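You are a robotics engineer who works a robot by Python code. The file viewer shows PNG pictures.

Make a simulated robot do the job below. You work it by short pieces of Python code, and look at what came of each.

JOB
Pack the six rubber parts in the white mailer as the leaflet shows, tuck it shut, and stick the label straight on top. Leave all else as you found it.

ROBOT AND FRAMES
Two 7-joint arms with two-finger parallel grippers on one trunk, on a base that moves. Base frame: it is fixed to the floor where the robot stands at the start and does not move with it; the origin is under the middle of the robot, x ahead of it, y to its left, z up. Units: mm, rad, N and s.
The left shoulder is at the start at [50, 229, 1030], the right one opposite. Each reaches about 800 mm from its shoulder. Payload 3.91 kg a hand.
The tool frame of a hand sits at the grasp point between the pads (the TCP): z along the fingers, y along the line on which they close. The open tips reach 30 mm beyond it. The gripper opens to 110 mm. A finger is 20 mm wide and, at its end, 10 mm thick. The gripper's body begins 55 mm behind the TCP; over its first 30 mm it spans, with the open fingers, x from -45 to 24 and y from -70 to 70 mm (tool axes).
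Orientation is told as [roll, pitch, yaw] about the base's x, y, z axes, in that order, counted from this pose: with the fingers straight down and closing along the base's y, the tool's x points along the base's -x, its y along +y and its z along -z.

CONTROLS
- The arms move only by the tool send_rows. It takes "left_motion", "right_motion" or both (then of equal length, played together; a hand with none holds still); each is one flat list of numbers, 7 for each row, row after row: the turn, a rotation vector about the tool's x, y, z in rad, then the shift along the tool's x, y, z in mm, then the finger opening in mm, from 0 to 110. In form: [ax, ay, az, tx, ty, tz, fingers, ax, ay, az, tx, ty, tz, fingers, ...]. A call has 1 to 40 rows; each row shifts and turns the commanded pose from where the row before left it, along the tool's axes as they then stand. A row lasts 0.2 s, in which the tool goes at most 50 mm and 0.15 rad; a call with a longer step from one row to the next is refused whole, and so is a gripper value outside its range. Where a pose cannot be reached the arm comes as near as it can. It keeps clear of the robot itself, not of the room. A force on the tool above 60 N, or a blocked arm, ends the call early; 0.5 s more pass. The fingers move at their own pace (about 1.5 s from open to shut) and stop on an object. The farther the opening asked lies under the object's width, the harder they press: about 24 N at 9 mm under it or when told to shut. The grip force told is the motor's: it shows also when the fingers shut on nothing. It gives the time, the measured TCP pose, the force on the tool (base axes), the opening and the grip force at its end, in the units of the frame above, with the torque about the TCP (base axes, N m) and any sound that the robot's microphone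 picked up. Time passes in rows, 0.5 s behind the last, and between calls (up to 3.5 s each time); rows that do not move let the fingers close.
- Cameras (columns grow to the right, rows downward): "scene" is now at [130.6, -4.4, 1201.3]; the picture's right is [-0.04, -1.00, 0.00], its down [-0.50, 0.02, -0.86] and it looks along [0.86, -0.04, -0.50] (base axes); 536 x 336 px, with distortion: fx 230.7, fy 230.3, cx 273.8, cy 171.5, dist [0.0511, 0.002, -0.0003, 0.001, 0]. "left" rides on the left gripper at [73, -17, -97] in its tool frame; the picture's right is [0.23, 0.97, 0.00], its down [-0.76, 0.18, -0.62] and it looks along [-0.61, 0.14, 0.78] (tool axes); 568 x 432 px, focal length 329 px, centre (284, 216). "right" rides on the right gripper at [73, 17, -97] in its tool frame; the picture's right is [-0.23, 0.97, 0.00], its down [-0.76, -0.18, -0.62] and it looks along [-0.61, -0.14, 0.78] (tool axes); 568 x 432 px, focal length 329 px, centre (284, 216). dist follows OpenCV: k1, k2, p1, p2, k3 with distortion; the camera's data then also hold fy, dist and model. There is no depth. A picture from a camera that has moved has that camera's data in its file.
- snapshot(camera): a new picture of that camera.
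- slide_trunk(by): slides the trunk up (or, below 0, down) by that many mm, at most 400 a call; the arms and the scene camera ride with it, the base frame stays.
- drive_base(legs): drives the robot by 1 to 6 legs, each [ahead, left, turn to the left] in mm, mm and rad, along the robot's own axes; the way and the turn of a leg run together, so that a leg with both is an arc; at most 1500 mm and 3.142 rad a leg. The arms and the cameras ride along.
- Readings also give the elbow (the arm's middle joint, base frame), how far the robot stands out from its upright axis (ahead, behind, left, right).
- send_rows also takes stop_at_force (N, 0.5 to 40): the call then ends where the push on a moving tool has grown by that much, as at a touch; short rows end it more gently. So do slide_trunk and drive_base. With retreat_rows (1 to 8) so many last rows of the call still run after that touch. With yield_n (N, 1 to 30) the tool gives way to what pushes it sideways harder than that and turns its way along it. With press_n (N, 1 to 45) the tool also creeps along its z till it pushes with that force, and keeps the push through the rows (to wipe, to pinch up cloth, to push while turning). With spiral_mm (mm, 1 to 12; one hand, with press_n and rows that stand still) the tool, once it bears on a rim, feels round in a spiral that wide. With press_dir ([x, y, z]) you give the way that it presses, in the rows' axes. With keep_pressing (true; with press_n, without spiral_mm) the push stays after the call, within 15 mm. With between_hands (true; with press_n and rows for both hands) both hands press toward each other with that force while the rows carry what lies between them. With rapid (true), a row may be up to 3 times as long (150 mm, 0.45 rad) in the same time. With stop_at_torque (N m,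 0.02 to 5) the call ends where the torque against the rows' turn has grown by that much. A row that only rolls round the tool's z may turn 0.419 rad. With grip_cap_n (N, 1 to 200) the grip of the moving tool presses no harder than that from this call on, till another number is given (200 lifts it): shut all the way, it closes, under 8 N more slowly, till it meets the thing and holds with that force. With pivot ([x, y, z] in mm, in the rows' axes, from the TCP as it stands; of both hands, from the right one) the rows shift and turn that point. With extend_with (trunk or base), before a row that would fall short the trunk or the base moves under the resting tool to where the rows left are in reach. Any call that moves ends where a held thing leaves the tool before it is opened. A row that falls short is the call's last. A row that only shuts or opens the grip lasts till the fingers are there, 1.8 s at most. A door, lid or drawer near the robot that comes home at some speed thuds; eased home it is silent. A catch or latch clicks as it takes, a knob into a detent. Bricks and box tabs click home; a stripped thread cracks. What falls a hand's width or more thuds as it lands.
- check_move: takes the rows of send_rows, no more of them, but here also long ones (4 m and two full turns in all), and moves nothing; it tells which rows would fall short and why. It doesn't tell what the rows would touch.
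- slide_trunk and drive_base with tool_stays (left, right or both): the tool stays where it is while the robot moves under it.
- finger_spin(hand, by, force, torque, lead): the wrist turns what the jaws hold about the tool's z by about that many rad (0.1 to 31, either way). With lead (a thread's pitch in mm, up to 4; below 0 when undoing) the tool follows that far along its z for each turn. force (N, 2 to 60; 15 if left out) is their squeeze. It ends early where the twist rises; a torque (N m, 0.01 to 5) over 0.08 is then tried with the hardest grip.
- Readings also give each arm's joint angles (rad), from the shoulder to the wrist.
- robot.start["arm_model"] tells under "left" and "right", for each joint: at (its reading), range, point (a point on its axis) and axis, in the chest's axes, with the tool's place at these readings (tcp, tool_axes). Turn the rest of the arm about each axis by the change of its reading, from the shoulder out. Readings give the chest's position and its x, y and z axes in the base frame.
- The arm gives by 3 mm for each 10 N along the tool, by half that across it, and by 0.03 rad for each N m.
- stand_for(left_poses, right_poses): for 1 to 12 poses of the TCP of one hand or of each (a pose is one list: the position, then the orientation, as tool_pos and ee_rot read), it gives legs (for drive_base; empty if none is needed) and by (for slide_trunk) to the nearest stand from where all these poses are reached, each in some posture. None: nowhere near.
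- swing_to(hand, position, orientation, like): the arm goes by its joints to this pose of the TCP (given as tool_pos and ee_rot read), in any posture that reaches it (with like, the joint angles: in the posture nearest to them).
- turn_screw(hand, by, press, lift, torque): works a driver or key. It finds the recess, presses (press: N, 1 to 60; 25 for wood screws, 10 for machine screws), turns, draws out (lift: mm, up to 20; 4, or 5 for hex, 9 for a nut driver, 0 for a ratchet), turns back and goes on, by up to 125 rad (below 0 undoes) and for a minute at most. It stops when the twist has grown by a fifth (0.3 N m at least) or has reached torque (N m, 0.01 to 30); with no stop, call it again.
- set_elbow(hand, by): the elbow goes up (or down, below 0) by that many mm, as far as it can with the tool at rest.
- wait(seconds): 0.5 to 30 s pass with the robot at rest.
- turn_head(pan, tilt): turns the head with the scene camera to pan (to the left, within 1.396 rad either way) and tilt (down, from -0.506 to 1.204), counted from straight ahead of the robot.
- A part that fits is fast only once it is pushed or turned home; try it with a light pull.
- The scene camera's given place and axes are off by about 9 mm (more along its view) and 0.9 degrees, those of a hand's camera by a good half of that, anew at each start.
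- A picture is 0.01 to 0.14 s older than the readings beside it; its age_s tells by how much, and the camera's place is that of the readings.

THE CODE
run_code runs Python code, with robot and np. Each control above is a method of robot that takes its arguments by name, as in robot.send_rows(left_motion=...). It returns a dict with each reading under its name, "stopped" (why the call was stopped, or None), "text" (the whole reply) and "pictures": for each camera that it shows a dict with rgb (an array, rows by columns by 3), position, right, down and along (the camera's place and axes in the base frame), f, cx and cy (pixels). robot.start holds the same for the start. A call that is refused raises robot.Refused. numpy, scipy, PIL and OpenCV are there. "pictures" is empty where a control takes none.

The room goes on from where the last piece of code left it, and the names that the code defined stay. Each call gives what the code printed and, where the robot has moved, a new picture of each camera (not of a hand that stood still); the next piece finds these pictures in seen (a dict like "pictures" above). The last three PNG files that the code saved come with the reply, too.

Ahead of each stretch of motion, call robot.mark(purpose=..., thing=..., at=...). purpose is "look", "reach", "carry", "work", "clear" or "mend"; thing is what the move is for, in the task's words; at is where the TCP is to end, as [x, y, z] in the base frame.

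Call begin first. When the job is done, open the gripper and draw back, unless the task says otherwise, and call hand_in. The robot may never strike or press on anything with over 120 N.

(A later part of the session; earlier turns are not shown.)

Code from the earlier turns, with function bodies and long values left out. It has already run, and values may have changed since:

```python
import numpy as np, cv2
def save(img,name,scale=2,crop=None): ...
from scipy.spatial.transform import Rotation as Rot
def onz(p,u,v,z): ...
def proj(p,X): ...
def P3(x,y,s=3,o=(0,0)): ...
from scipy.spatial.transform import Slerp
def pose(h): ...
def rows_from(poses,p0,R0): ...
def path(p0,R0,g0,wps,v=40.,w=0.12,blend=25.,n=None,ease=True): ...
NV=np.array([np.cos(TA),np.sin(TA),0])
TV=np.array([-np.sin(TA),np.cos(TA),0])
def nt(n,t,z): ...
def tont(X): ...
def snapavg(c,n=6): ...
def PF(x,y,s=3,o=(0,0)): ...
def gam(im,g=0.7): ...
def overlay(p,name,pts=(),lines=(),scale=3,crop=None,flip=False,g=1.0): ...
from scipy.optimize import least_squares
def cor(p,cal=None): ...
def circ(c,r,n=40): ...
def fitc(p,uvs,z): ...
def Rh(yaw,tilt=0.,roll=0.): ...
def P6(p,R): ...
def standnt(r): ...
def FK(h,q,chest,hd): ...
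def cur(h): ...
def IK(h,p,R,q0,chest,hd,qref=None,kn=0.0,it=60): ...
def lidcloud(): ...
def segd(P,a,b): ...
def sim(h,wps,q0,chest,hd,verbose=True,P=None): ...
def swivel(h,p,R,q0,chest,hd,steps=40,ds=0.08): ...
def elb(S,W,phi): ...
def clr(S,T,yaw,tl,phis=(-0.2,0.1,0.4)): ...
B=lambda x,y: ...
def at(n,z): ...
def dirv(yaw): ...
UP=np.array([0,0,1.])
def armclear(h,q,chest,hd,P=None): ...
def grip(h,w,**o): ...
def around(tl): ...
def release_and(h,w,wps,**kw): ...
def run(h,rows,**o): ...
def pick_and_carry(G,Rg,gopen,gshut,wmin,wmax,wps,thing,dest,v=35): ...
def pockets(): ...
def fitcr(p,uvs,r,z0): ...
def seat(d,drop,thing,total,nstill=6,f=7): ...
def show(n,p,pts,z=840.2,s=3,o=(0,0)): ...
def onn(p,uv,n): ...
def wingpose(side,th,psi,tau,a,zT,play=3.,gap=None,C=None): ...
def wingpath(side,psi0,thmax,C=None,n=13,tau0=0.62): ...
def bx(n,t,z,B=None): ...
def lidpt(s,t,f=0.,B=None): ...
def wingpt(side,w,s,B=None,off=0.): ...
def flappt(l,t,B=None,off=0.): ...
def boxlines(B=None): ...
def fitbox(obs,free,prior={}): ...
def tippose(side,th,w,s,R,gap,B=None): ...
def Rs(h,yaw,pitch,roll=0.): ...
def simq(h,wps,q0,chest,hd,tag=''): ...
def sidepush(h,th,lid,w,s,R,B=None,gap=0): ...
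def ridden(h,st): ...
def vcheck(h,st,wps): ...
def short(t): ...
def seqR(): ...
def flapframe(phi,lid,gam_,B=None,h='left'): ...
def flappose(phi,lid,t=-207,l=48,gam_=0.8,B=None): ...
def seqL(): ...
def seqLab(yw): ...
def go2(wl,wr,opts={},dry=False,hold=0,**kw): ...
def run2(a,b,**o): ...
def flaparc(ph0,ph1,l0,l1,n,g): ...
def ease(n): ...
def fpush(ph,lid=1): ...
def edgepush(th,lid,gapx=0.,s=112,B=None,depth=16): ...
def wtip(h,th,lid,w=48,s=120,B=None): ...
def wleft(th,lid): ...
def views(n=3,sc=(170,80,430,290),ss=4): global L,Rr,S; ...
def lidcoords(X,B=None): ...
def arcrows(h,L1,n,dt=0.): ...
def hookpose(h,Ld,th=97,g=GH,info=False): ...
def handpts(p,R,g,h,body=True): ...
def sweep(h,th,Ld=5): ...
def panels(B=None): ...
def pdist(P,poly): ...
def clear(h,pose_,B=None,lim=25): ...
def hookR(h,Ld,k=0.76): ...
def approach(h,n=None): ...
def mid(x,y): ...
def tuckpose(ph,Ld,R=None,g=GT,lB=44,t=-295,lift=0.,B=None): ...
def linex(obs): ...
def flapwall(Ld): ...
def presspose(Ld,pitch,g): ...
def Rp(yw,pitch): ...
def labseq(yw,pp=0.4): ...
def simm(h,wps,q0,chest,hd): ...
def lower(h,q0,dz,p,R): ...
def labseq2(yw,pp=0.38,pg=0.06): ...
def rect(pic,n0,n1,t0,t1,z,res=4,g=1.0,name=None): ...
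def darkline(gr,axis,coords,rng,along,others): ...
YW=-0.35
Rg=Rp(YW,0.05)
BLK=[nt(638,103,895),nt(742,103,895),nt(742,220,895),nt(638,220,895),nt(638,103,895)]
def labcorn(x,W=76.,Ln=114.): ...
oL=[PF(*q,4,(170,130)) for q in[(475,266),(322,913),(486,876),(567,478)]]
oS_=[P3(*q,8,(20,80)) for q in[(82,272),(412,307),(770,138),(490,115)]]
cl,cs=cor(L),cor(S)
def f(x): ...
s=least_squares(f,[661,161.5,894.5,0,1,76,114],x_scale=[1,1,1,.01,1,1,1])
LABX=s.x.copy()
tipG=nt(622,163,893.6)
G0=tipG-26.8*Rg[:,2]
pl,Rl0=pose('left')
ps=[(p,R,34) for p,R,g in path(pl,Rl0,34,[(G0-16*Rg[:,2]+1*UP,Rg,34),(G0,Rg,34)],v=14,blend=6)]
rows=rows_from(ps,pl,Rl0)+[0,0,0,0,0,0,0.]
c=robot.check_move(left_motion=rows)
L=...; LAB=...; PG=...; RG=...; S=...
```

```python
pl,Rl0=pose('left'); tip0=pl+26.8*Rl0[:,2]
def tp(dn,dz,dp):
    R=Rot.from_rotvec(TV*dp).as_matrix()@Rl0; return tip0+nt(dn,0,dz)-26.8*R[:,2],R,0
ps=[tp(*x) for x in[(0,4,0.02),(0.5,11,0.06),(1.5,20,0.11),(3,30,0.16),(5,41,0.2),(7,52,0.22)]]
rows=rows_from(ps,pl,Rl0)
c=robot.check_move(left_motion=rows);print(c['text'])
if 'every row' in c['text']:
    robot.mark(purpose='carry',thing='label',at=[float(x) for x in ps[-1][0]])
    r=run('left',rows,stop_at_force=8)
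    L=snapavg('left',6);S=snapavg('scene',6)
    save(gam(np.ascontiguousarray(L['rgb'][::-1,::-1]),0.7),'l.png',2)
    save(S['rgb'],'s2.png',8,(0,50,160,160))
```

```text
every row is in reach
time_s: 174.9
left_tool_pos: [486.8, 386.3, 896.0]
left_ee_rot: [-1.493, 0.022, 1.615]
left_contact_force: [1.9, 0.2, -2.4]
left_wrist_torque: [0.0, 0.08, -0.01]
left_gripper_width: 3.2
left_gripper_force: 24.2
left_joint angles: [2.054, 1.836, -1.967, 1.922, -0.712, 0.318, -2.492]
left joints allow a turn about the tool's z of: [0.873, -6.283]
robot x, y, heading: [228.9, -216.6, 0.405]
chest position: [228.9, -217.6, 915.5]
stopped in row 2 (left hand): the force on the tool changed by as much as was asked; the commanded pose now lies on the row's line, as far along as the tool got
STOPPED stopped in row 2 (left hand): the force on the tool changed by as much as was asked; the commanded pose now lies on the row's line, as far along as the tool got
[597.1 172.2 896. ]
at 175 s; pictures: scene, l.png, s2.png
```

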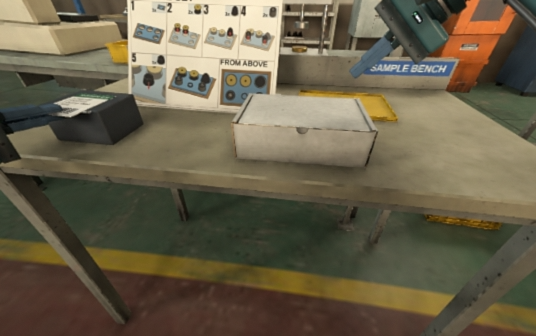

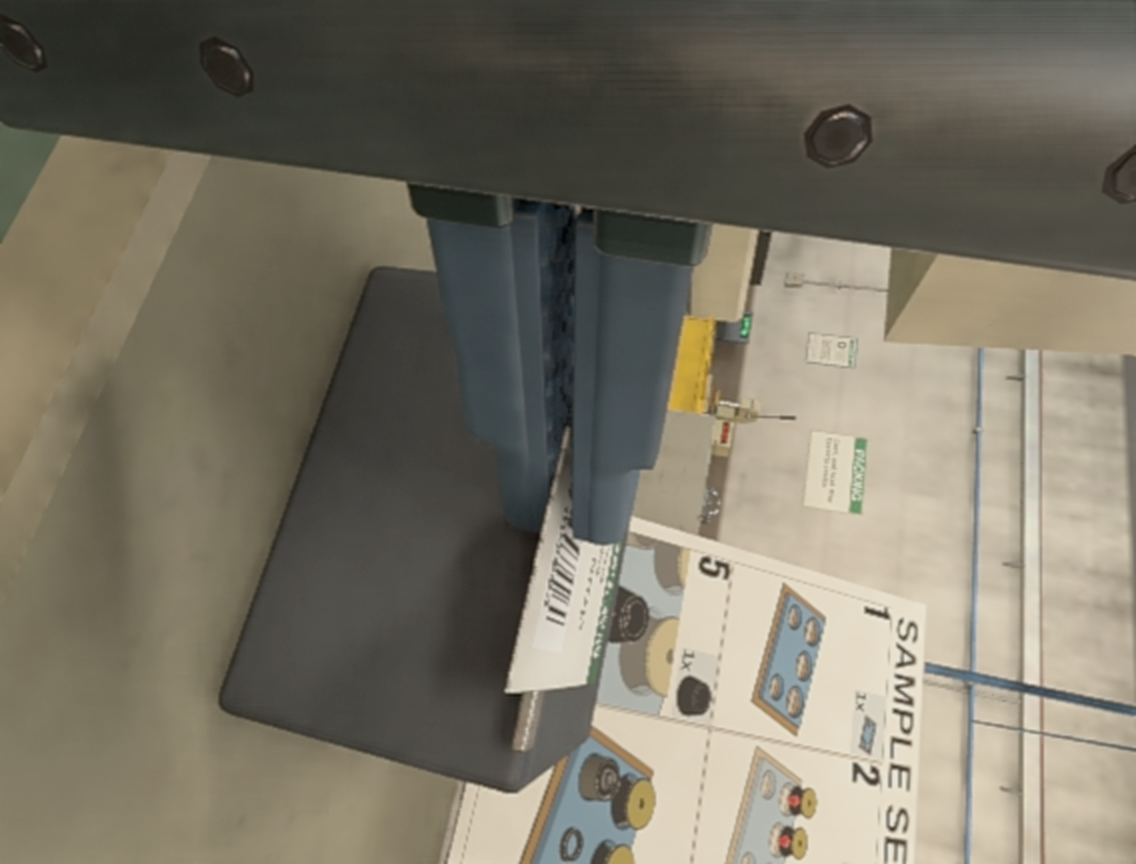

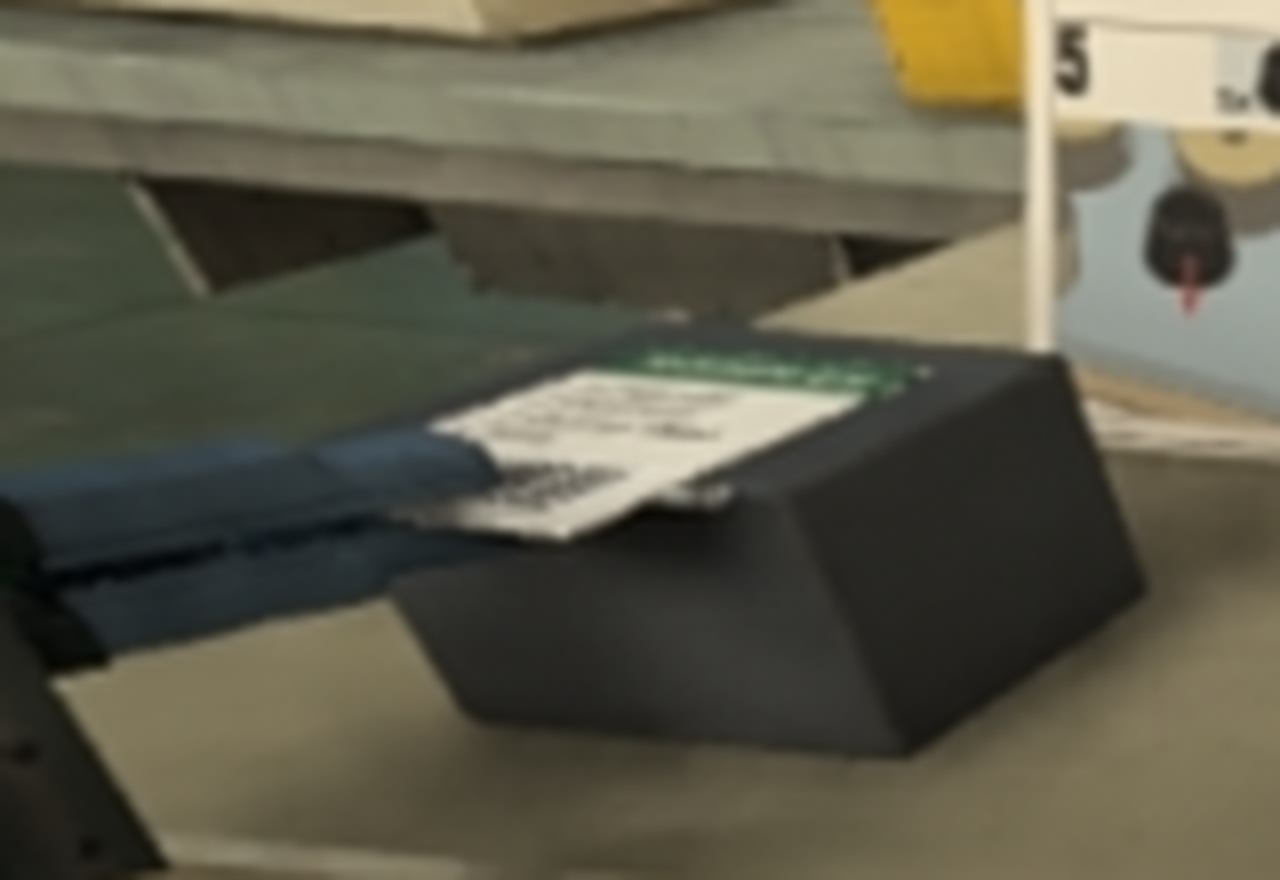

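```python
pl,Rl0=pose('left'); tipN=pl+26.8*Rl0[:,2]; tipA=PG+26.8*RG[:,2]
print(tont(tipN),tont(tipA))
Rlev=Rot.from_rotvec(TV*-0.02).as_matrix()@RG
def tq(dn,s):
    R=Slerp([0,1],Rot.from_matrix([Rl0,Rlev]))(s).as_matrix(); return tipN+nt(dn,0,-1.5*s)-26.8*R[:,2],R,0
ps=[tq(*x) for x in[(-2,0.5),(-6,1),(-11,1),(-16,1),(-21,1),(-26,1)]]
rows=rows_from(ps,pl,Rl0)
far=[tq(-60,1),tq(-100,1)]
c=robot.check_move(left_motion=rows_from(ps+far,pl,Rl0));print(c['text'])
Q,em,E=simm('left',ps+far,*cur('left'));print(em,np.round(Q[-1],2),E[-1].round())
if 'every row' in c['text']:
    robot.mark(purpose='work',thing='label',at=[float(x) for x in ps[-1][0]])
    r=run('left',rows,stop_at_force=12)
    L=snapavg('left',6);S=snapavg('scene',6)
    save(gam(np.ascontiguousarray(L['rgb'][::-1,::-1]),0.7),'l.png',2)
    save(S['rgb'],'s2.png',8,(0,50,160,160))
```

```text
[622.2 163.1 893.9] [622.2 164.7 892.7]
every row is in reach
0.010528293611869521 [ 2.   2.2 -1.9  2.1 -0.7  0.5 -2.5] [ 25. 202. 838.]
time_s: 176.2
left_tool_pos: [482.9, 386.2, 896.1]
left_ee_rot: [-1.549, 0.013, 1.626]
left_contact_force: [1.3, -0.2, 2.4]
left_wrist_torque: [0.2, -0.04, -0.01]
left_gripper_width: 0.4
left_gripper_force: 24.2
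left_joint angles: [2.154, 1.866, -2.07, 1.937, -0.63, 0.283, -2.613]
left joints allow a turn about the tool's z of: [0.873, -6.283]
robot x, y, heading: [228.9, -216.6, 0.405]
chest position: [228.7, -217.9, 915.4]
stopped in row 4 (left hand): the force on the tool changed by as much as was asked; the commanded pose now lies on the row's line, as far along as the tool got
STOPPED stopped in row 4 (left hand): the force on the tool changed by as much as was asked; the commanded pose now lies on the row's line, as far along as the tool got
[593.5 173.6 896.1]
at 176 s; pictures: scene, left, l.png, s2.png
```

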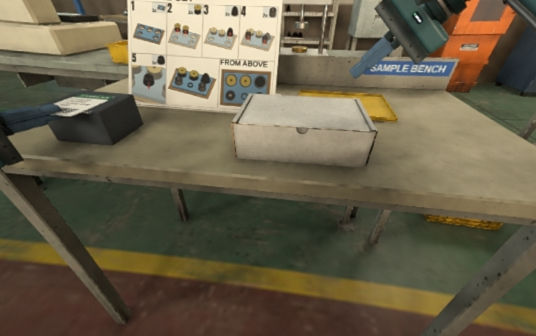

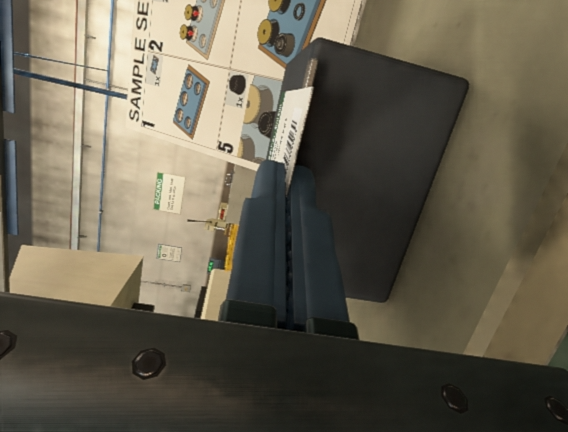

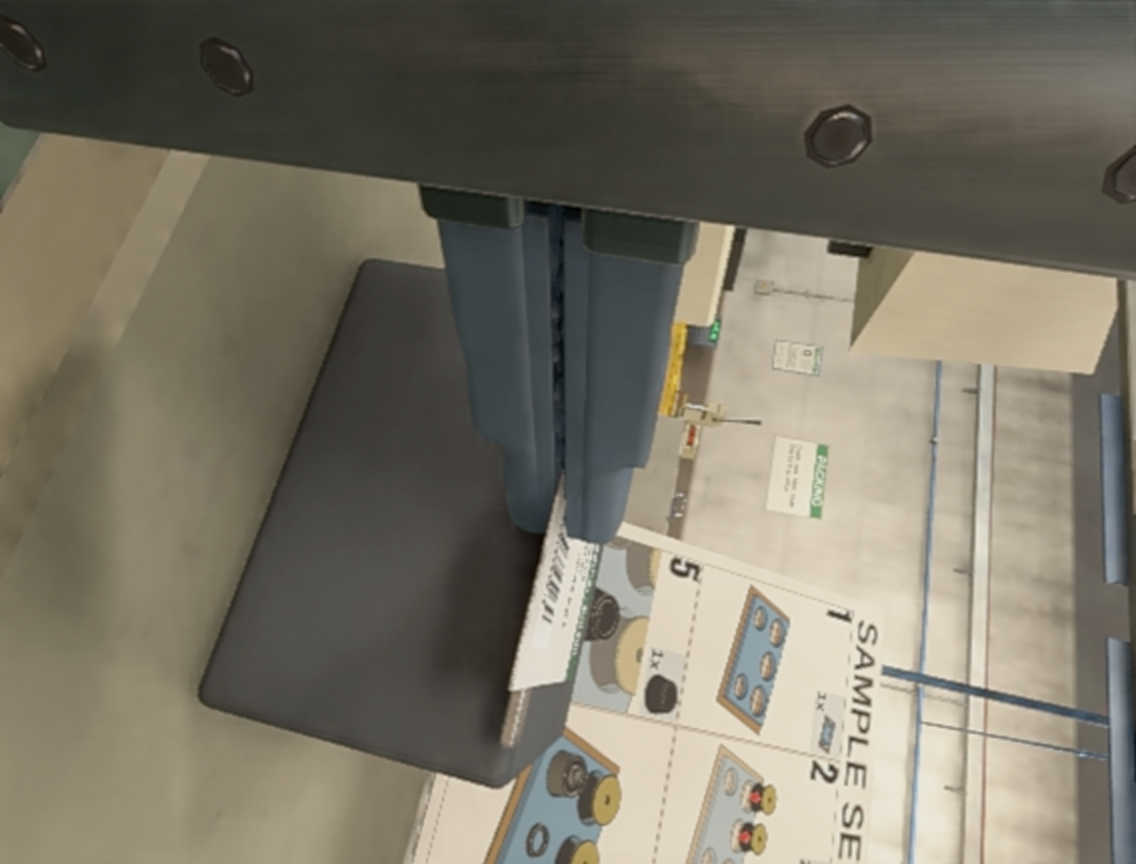

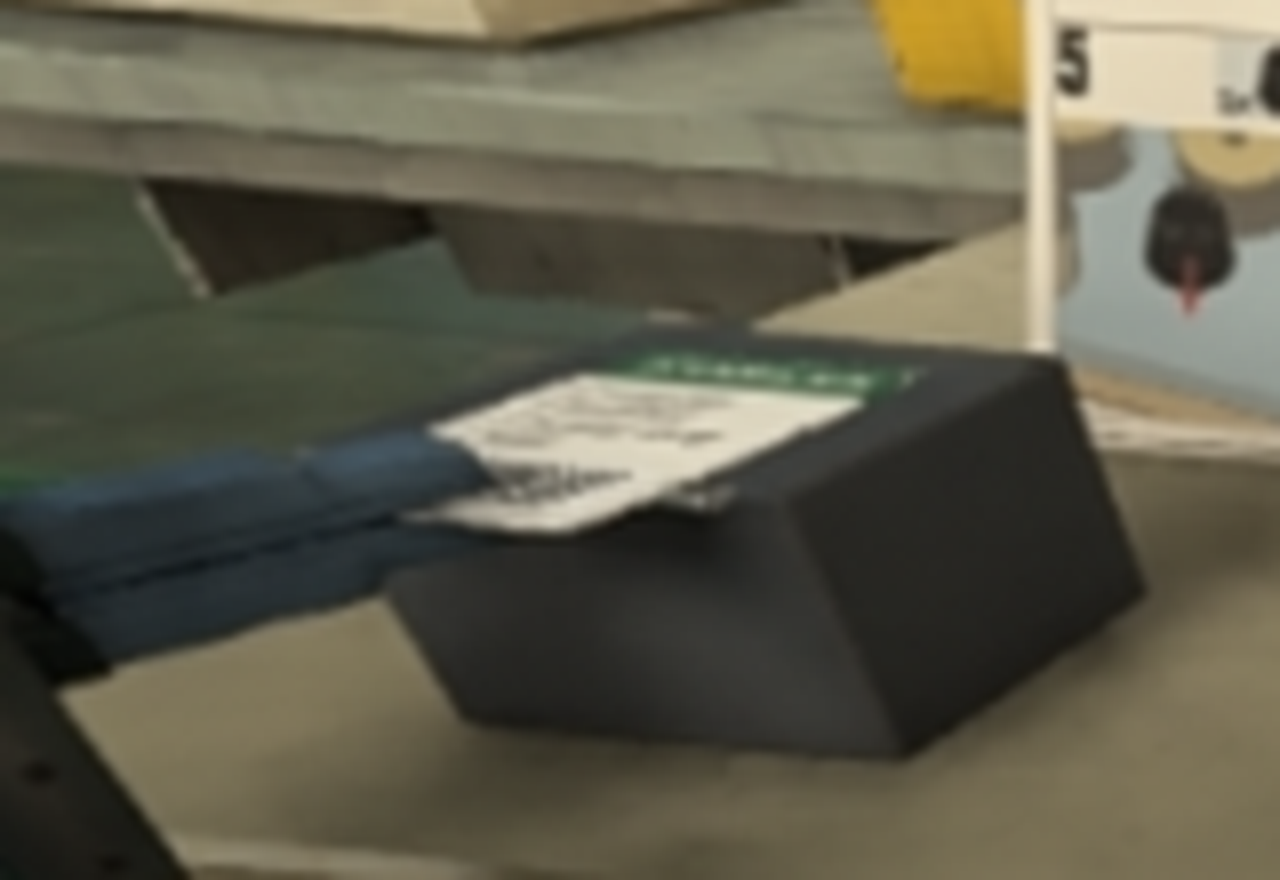

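```python
L=snapavg('left',10);S=snapavg('scene',12)
LAB=list(labcorn(LABX,LABX[5],LABX[6]))
overlay(cor(L),'l.png',lines=[LAB+LAB[:1]],scale=7,crop=(215,220,345,390),flip=True,g=0.6)
save(gam(np.ascontiguousarray(L['rgb'][::-1,::-1]),0.55),'l2.png',7,(215,190,345,390))
overlay(cor(S),'s.png',lines=[LAB+LAB[:1]],scale=10,crop=(20,80,150,135))
print(r['text'])
```

```text
time_s: 176.2
left_tool_pos: [482.9, 386.2, 896.1]
left_ee_rot: [-1.549, 0.013, 1.626]
left_contact_force: [1.3, -0.2, 2.4]
left_wrist_torque: [0.2, -0.04, -0.01]
left_gripper_width: 0.4
left_gripper_force: 24.2
left_joint angles: [2.154, 1.866, -2.07, 1.937, -0.63, 0.283, -2.613]
left_elbow: [14.7, 268.2, 868.3]
right_tool_pos: [828.7, -80.9, 983.4]
right_ee_rot: [0.712, 0.009, 0.021]
right_contact_force: [0.1, 0.0, -0.4]
right_wrist_torque: [0.02, 0.02, -0.03]
right_gripper_width: 0.0
right_gripper_force: 19.3
right_joint angles: [1.707, 0.433, -1.014, 1.026, -1.403, 1.552, -2.077]
right_elbow: [670.7, -399.6, 966.7]
left joints allow a turn about the tool's z of: [0.873, -6.283]
trunk travel left (down, up): [-136.0, 367.0]
robot x, y, heading: [228.9, -216.6, 0.405]
stands out: [636.0, 295.0, 588.0, 417.0]
chest position: [228.7, -217.9, 915.4]
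chest axes: [[0.9191, 0.3941, 0.0001], [-0.3941, 0.9191, 0.0002], [0.0, -0.0002, 1.0]]
head pan, tilt: [0.122, 0.621]
stopped in row 4 (left hand): the force on the tool changed by as much as was asked; the commanded pose now lies on the row's line, as far along as the tool got
at 176 s; pictures: l.png, l2.png, s.png
```

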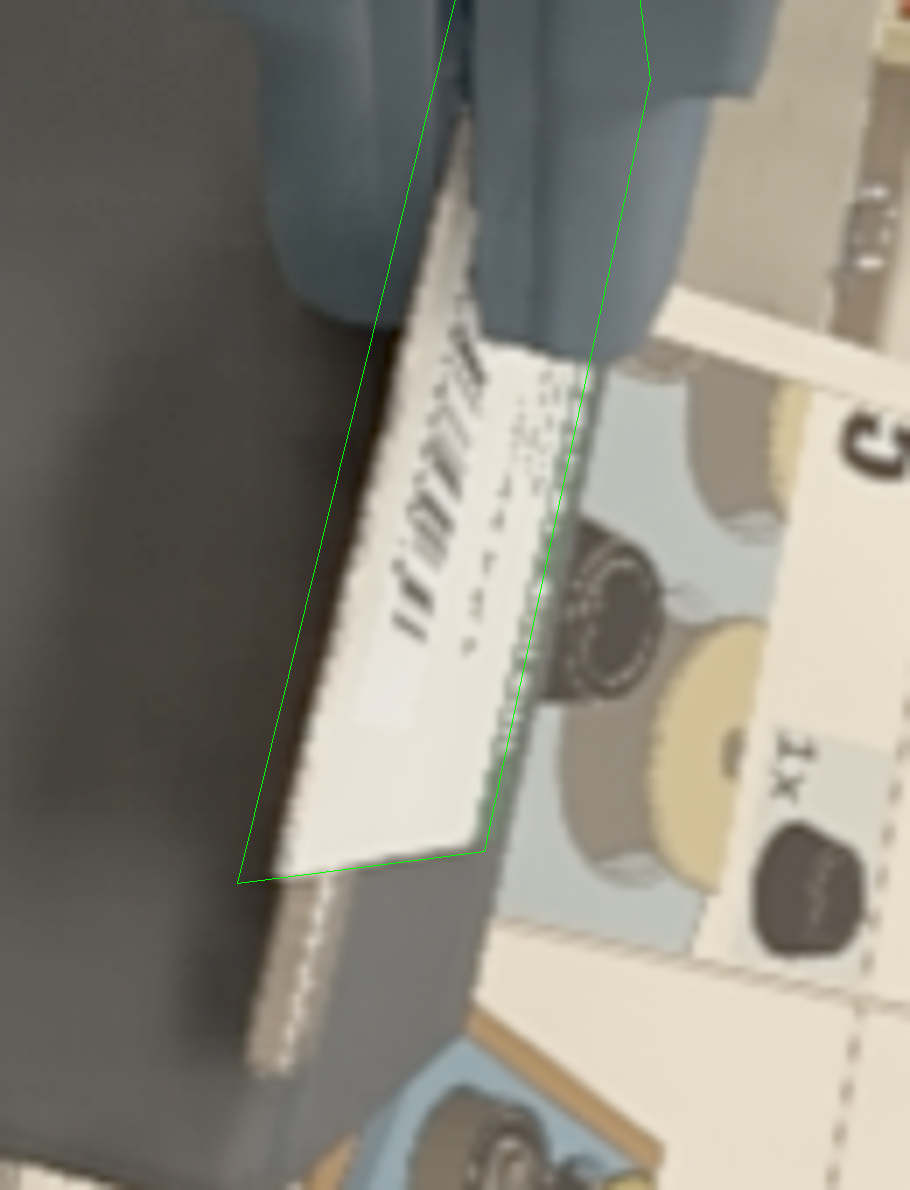

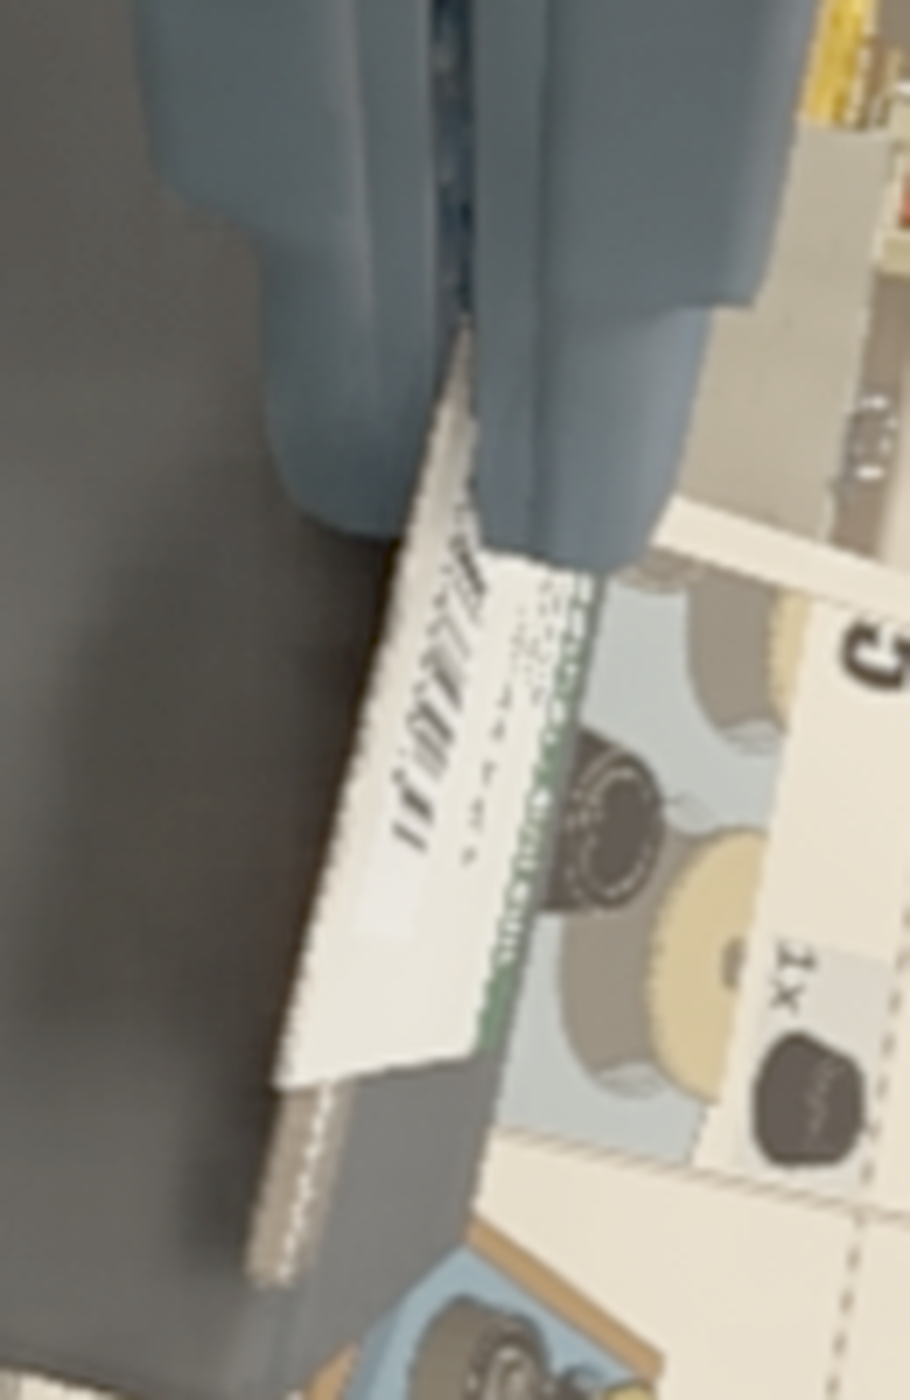

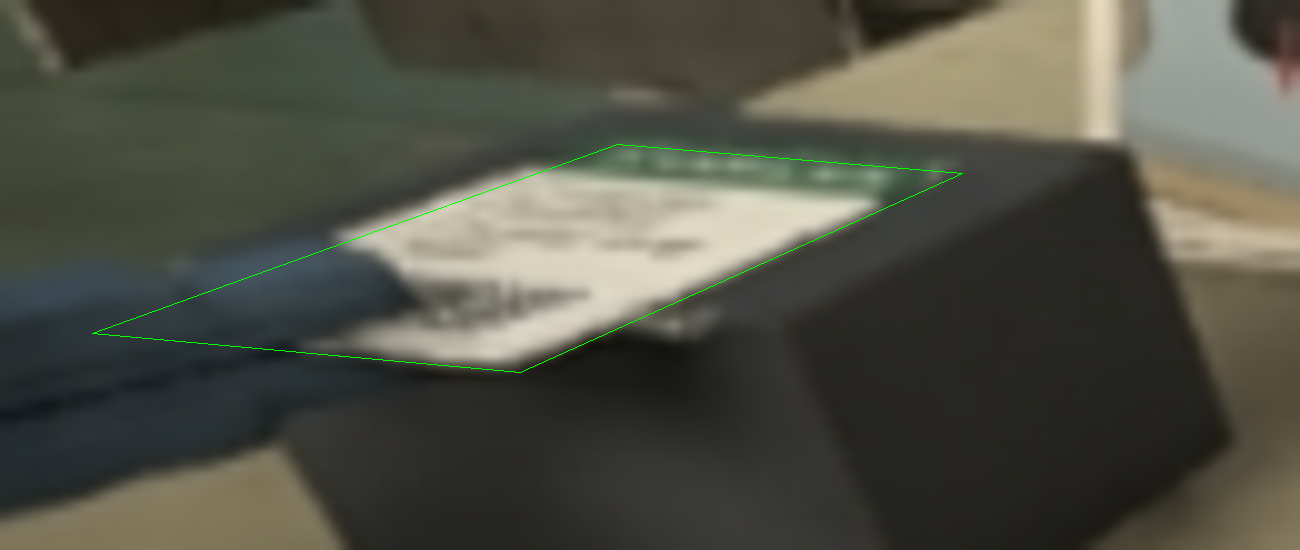

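```python
pl,Rl0=pose('left')
ps=[(pl+nt(-5*k,0,0.1*k),Rl0,0) for k in range(1,7)]
rows=rows_from(ps,pl,Rl0)
robot.mark(purpose='work',thing='label',at=[float(x) for x in ps[-1][0]])
r=run('left',rows,stop_at_force=18)
L=snapavg('left',6);S=snapavg('scene',8)
save(gam(np.ascontiguousarray(L['rgb'][::-1,::-1]),0.6),'l2.png',5,(170,170,400,410))
overlay(cor(S),'s.png',lines=[LAB+LAB[:1]],scale=8,crop=(0,70,150,150))
```

```text
time_s: 178.4
left_tool_pos: [456.0, 375.2, 893.2]
left_ee_rot: [-1.548, 0.017, 1.621]
left_contact_force: [-0.5, 0.7, 0.9]
left_wrist_torque: [0.02, -0.01, -0.02]
left_gripper_width: 0.3
left_gripper_force: 23.8
left_joint angles: [2.089, 1.963, -1.984, 2.007, -0.672, 0.325, -2.578]
left joints allow a turn about the tool's z of: [0.873, -6.283]
robot x, y, heading: [229.0, -216.6, 0.405]
chest position: [228.8, -217.8, 915.4]
[564.4 173.7 893.2]
at 178 s; pictures: scene, left, l2.png, s.png
```

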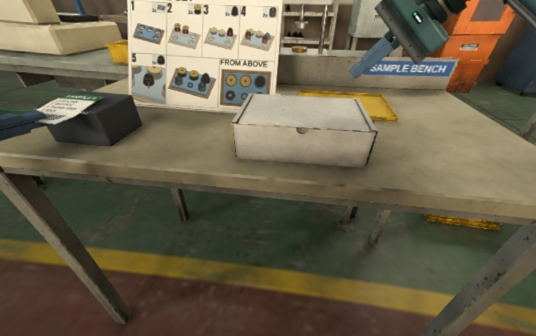

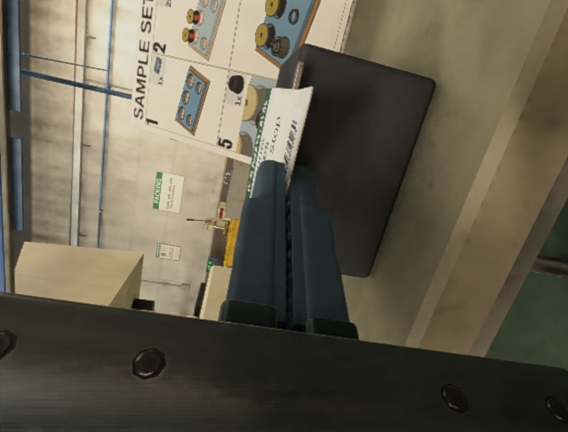

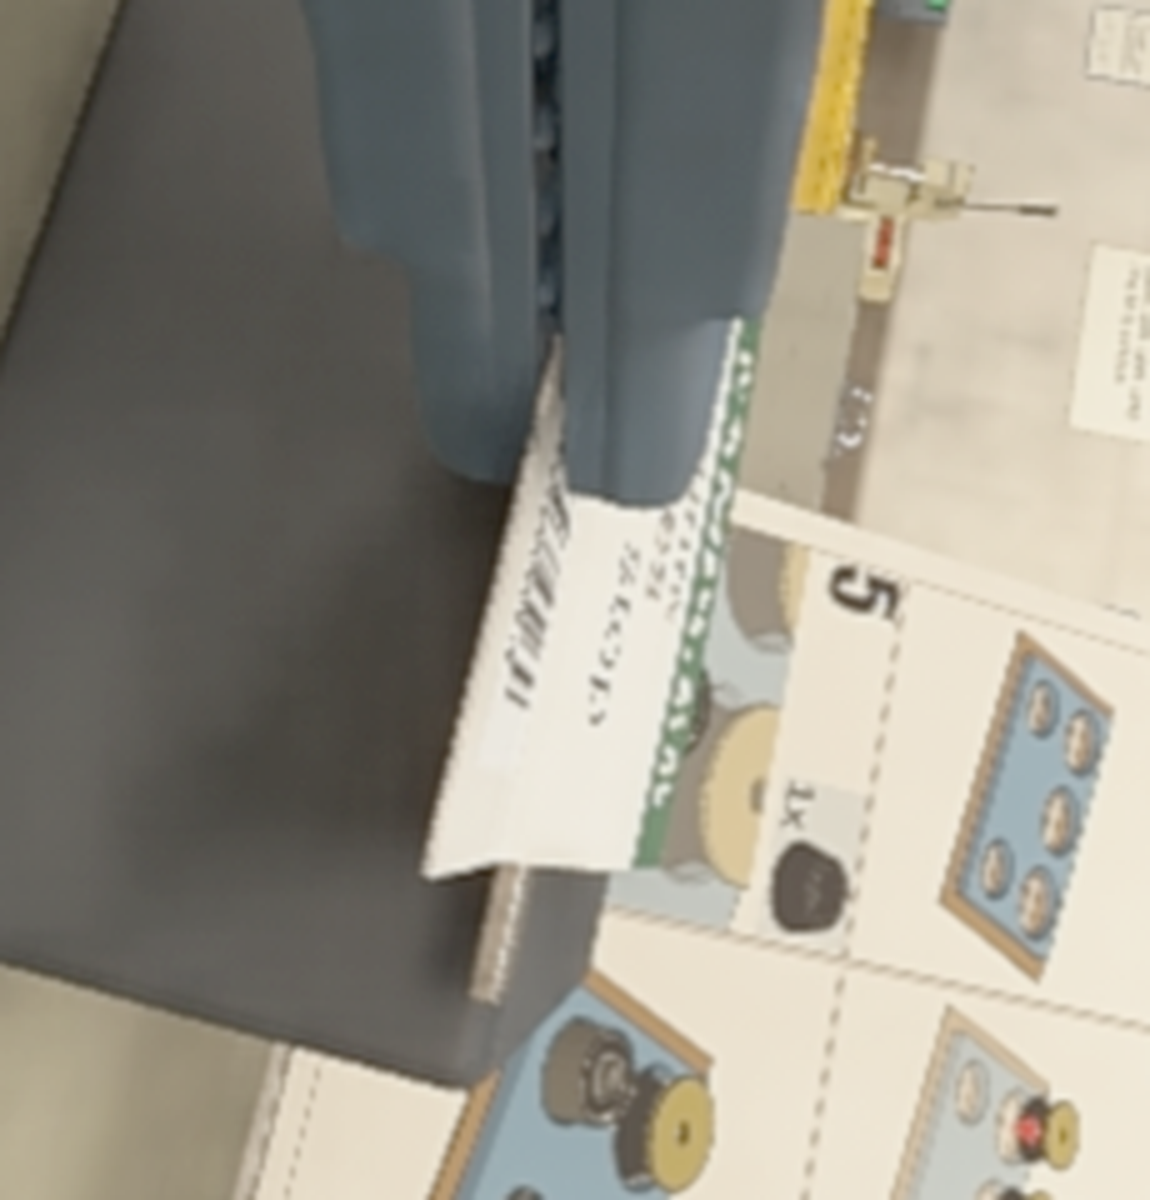

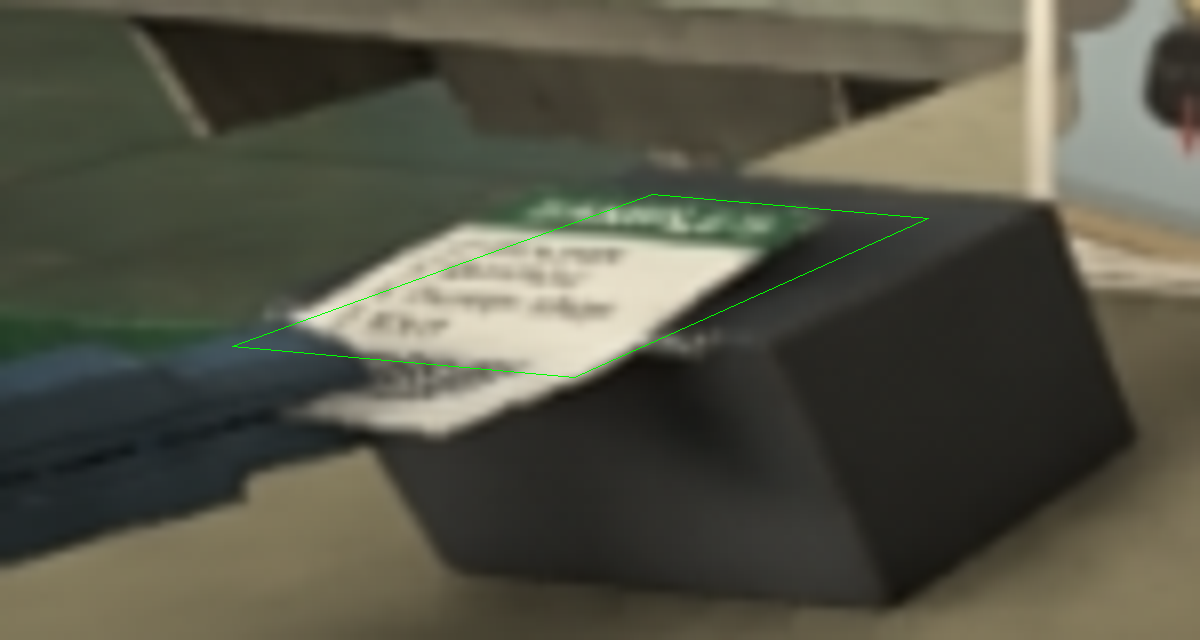

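```python
pl,Rl0=pose('left')
wps=[(pl+nt(0,0,30),Rp(YW,0.08),0),(nt(585,110,965),Rp(YW,0.15),0),(nt(625,-70,975),Rp(YW,0.22),0)]
ps=path(pl,Rl0,0,wps,v=34,blend=18)
rows=rows_from(ps,pl,Rl0)
c=robot.check_move(left_motion=rows);print(len(ps),c['text'])
Q,em,E=simm('left',ps,*cur('left'));print(em,np.round(Q.min(0),2),np.round(Q.max(0),2))
if 'every row' in c['text'] and em<3:
    robot.mark(purpose='carry',thing='label',at=[float(x) for x in ps[-1][0]])
    r=run('left',rows)
    L=snapavg('left',6);S=snapavg('scene',8)
    save(gam(np.ascontiguousarray(L['rgb'][::-1,::-1]),0.6),'l2.png',5,(170,170,400,410))
    save(S['rgb'],'s.png',7,(100,20,270,130))
```

```text
11 every row is in reach
0.025141684075307723 [ 1.5  1.2 -1.9  2.  -2.3  0.3 -2.5] [ 2.   1.9 -1.2  2.3 -0.7  0.8 -0.6]
time_s: 181.2
left_tool_pos: [605.1, 172.9, 977.1]
left_ee_rot: [-1.369, 0.075, 1.619]
left_contact_force: [-0.1, -0.7, 0.0]
left_wrist_torque: [0.01, 0.02, -0.01]
left_gripper_width: 0.3
left_gripper_force: 23.7
left_joint angles: [1.564, 1.243, -1.18, 2.26, -2.304, 0.836, -0.545]
left joints allow a turn about the tool's z of: [2.618, -4.887]
robot x, y, heading: [228.9, -216.6, 0.405]
chest position: [228.7, -217.8, 915.7]
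[625.4 -70.1 977.1]
at 181 s; pictures: scene, left, l2.png, s.png
```

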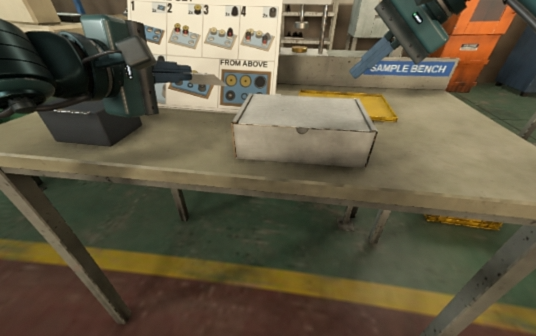

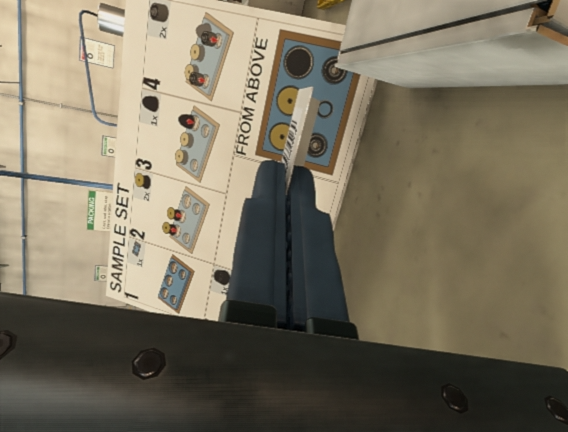

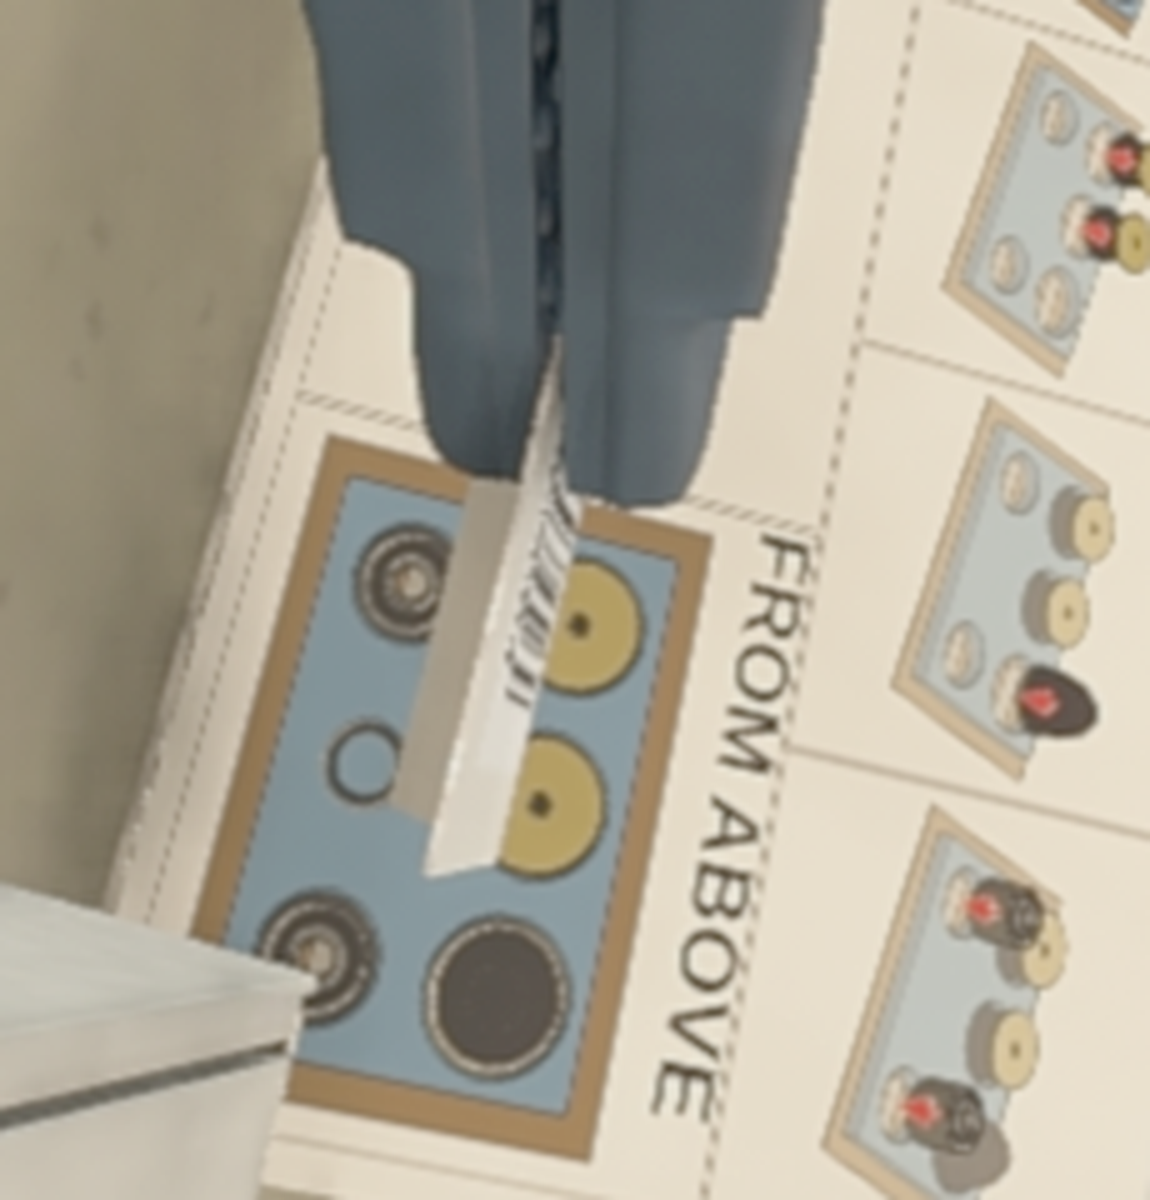

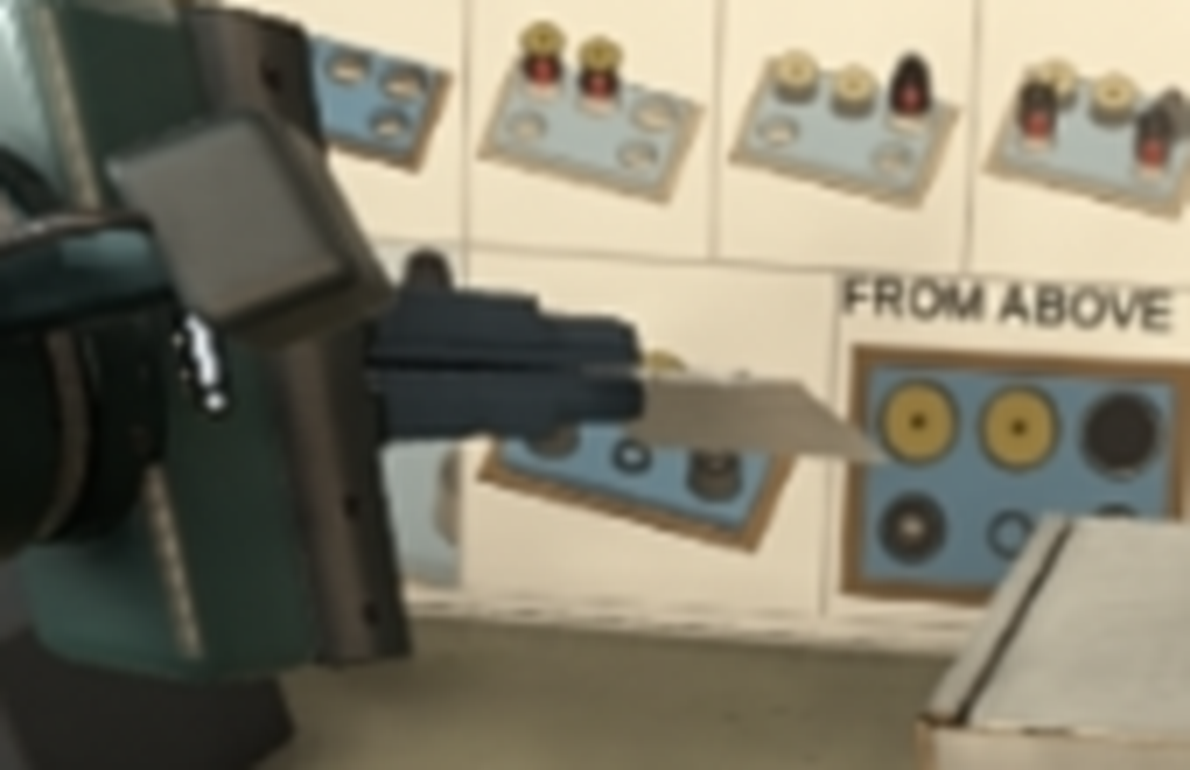

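```python
pl,Rl0=pose('left')
A0=Rs('left',YW,0.0).T@np.c_[NV,TV,UP]     # label axes (along, left, normal) in tool axes, nominal
def labmodel(x,p,R,dl=None):
    a,b,psi,hg,d,W,Ln=x[:7]; d=d if dl is None else dl
    A=R@A0@Rot.from_euler('z',psi).as_matrix(); e1,e2,e3=A.T; tip=p+26.8*R[:,2]
    F=tip-a*e1+b*e2; H=F+hg*e1; Bk=H+(Ln-hg)*(np.cos(d)*e1-np.sin(d)*e3)
    return dict(FL=F+W/2*e2,FR=F-W/2*e2,HL=H+W/2*e2,HR=H-W/2*e2,BL=Bk+W/2*e2,BR=Bk-W/2*e2,F=F,H=H,B=Bk)
def lablines(m): return [[m[k] for k in('FL','FR','HR','BR','BL','HL','FL')],[m['HL'],m['HR']]]
cl,cs=cor(L),cor(S);oL=(170,170);oS2=(100,20)
def ld(c,P1,P2,uv):
    q=proj(c,np.array([P1,P2]));e=q[1]-q[0];e/=np.linalg.norm(e);d=np.array(uv)-q[0];return e[0]*d[1]-e[1]*d[0]
def f(x):
    m=labmodel(x,pl,Rl0); m={k:v+x[7]*UP for k,v in m.items()}; res=[]
    for k,q in(('FR',(425,878)),('HR',(498,864)),('BR',(389,803))): res+=list((proj(cl,m[k])[0]-PF(*q,5,oL))/1.0)
    res+=[ld(cl,m['FL'],m['FR'],PF(556,335,5,oL)),ld(cl,m['BL'],m['BR'],PF(470,482,5,oL)),ld(cl,m['HL'],m['HR'],PF(585,505,5,oL))]
    for k,q in(('HR',(800,383)),('BR',(886,462))): res+=list((proj(cs,m[k])[0]-P3(*q,7,oS2))/1.0)
    res+=[ld(cs,m['BL'],m['BR'],P3(640,445,7,oS2))]
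    return np.r_[res,(x[5]-77)/1,(x[6]-113.5)/1,(x[0]-14)/3,x[7]/1.]
s=least_squares(f,[14,0,0,32,0.3,77,113.5,0],x_scale=[1,1,.01,1,.01,1,1,1]);LH=s.x.copy()
J=s.jac;print(np.round(LH,2),'psi',np.degrees(LH[2]),'droop',np.degrees(LH[4]),np.round(s.fun,1),'sd',np.round(np.sqrt(np.diag(np.linalg.inv(J.T@J))),3))
m=labmodel(LH,pl,Rl0)
for k,v in m.items(): print(k,tont(v))
overlay(cl,'l.png',lines=lablines(m),scale=5,crop=(170,170,400,410),flip=True,g=0.6)
overlay(cs,'s.png',lines=lablines(m),scale=7,crop=(100,20,270,130))
```

```text
[ 13.2   0.6  -0.   43.9   0.3  77.  113.5  -0.1] psi -0.9949788511260083 droop 19.51352229003695 [-0.3 -0.3 -0.6  0.6 -0.  -0.5 -0.3 -0.3 -0.9  0.  -1.2  0.1 -0.3  0.1 -0.   0.  -0.3 -0.1] sd [2.1 0.6 0.  2.9 0.  1.  1.  0.3]
FL [637.7 -40.1 974.3]
FR [ 636.5 -117.   974.8]
HL [680.6 -40.8 965. ]
HR [ 679.4 -117.8  965.4]
BL [739.8 -42.  928.3]
BR [ 738.5 -118.9  928.7]
F [637.1 -78.5 974.6]
H [680.  -79.3 965.2]
B [739.1 -80.5 928.5]
at 181 s; pictures: l.png, s.png
```

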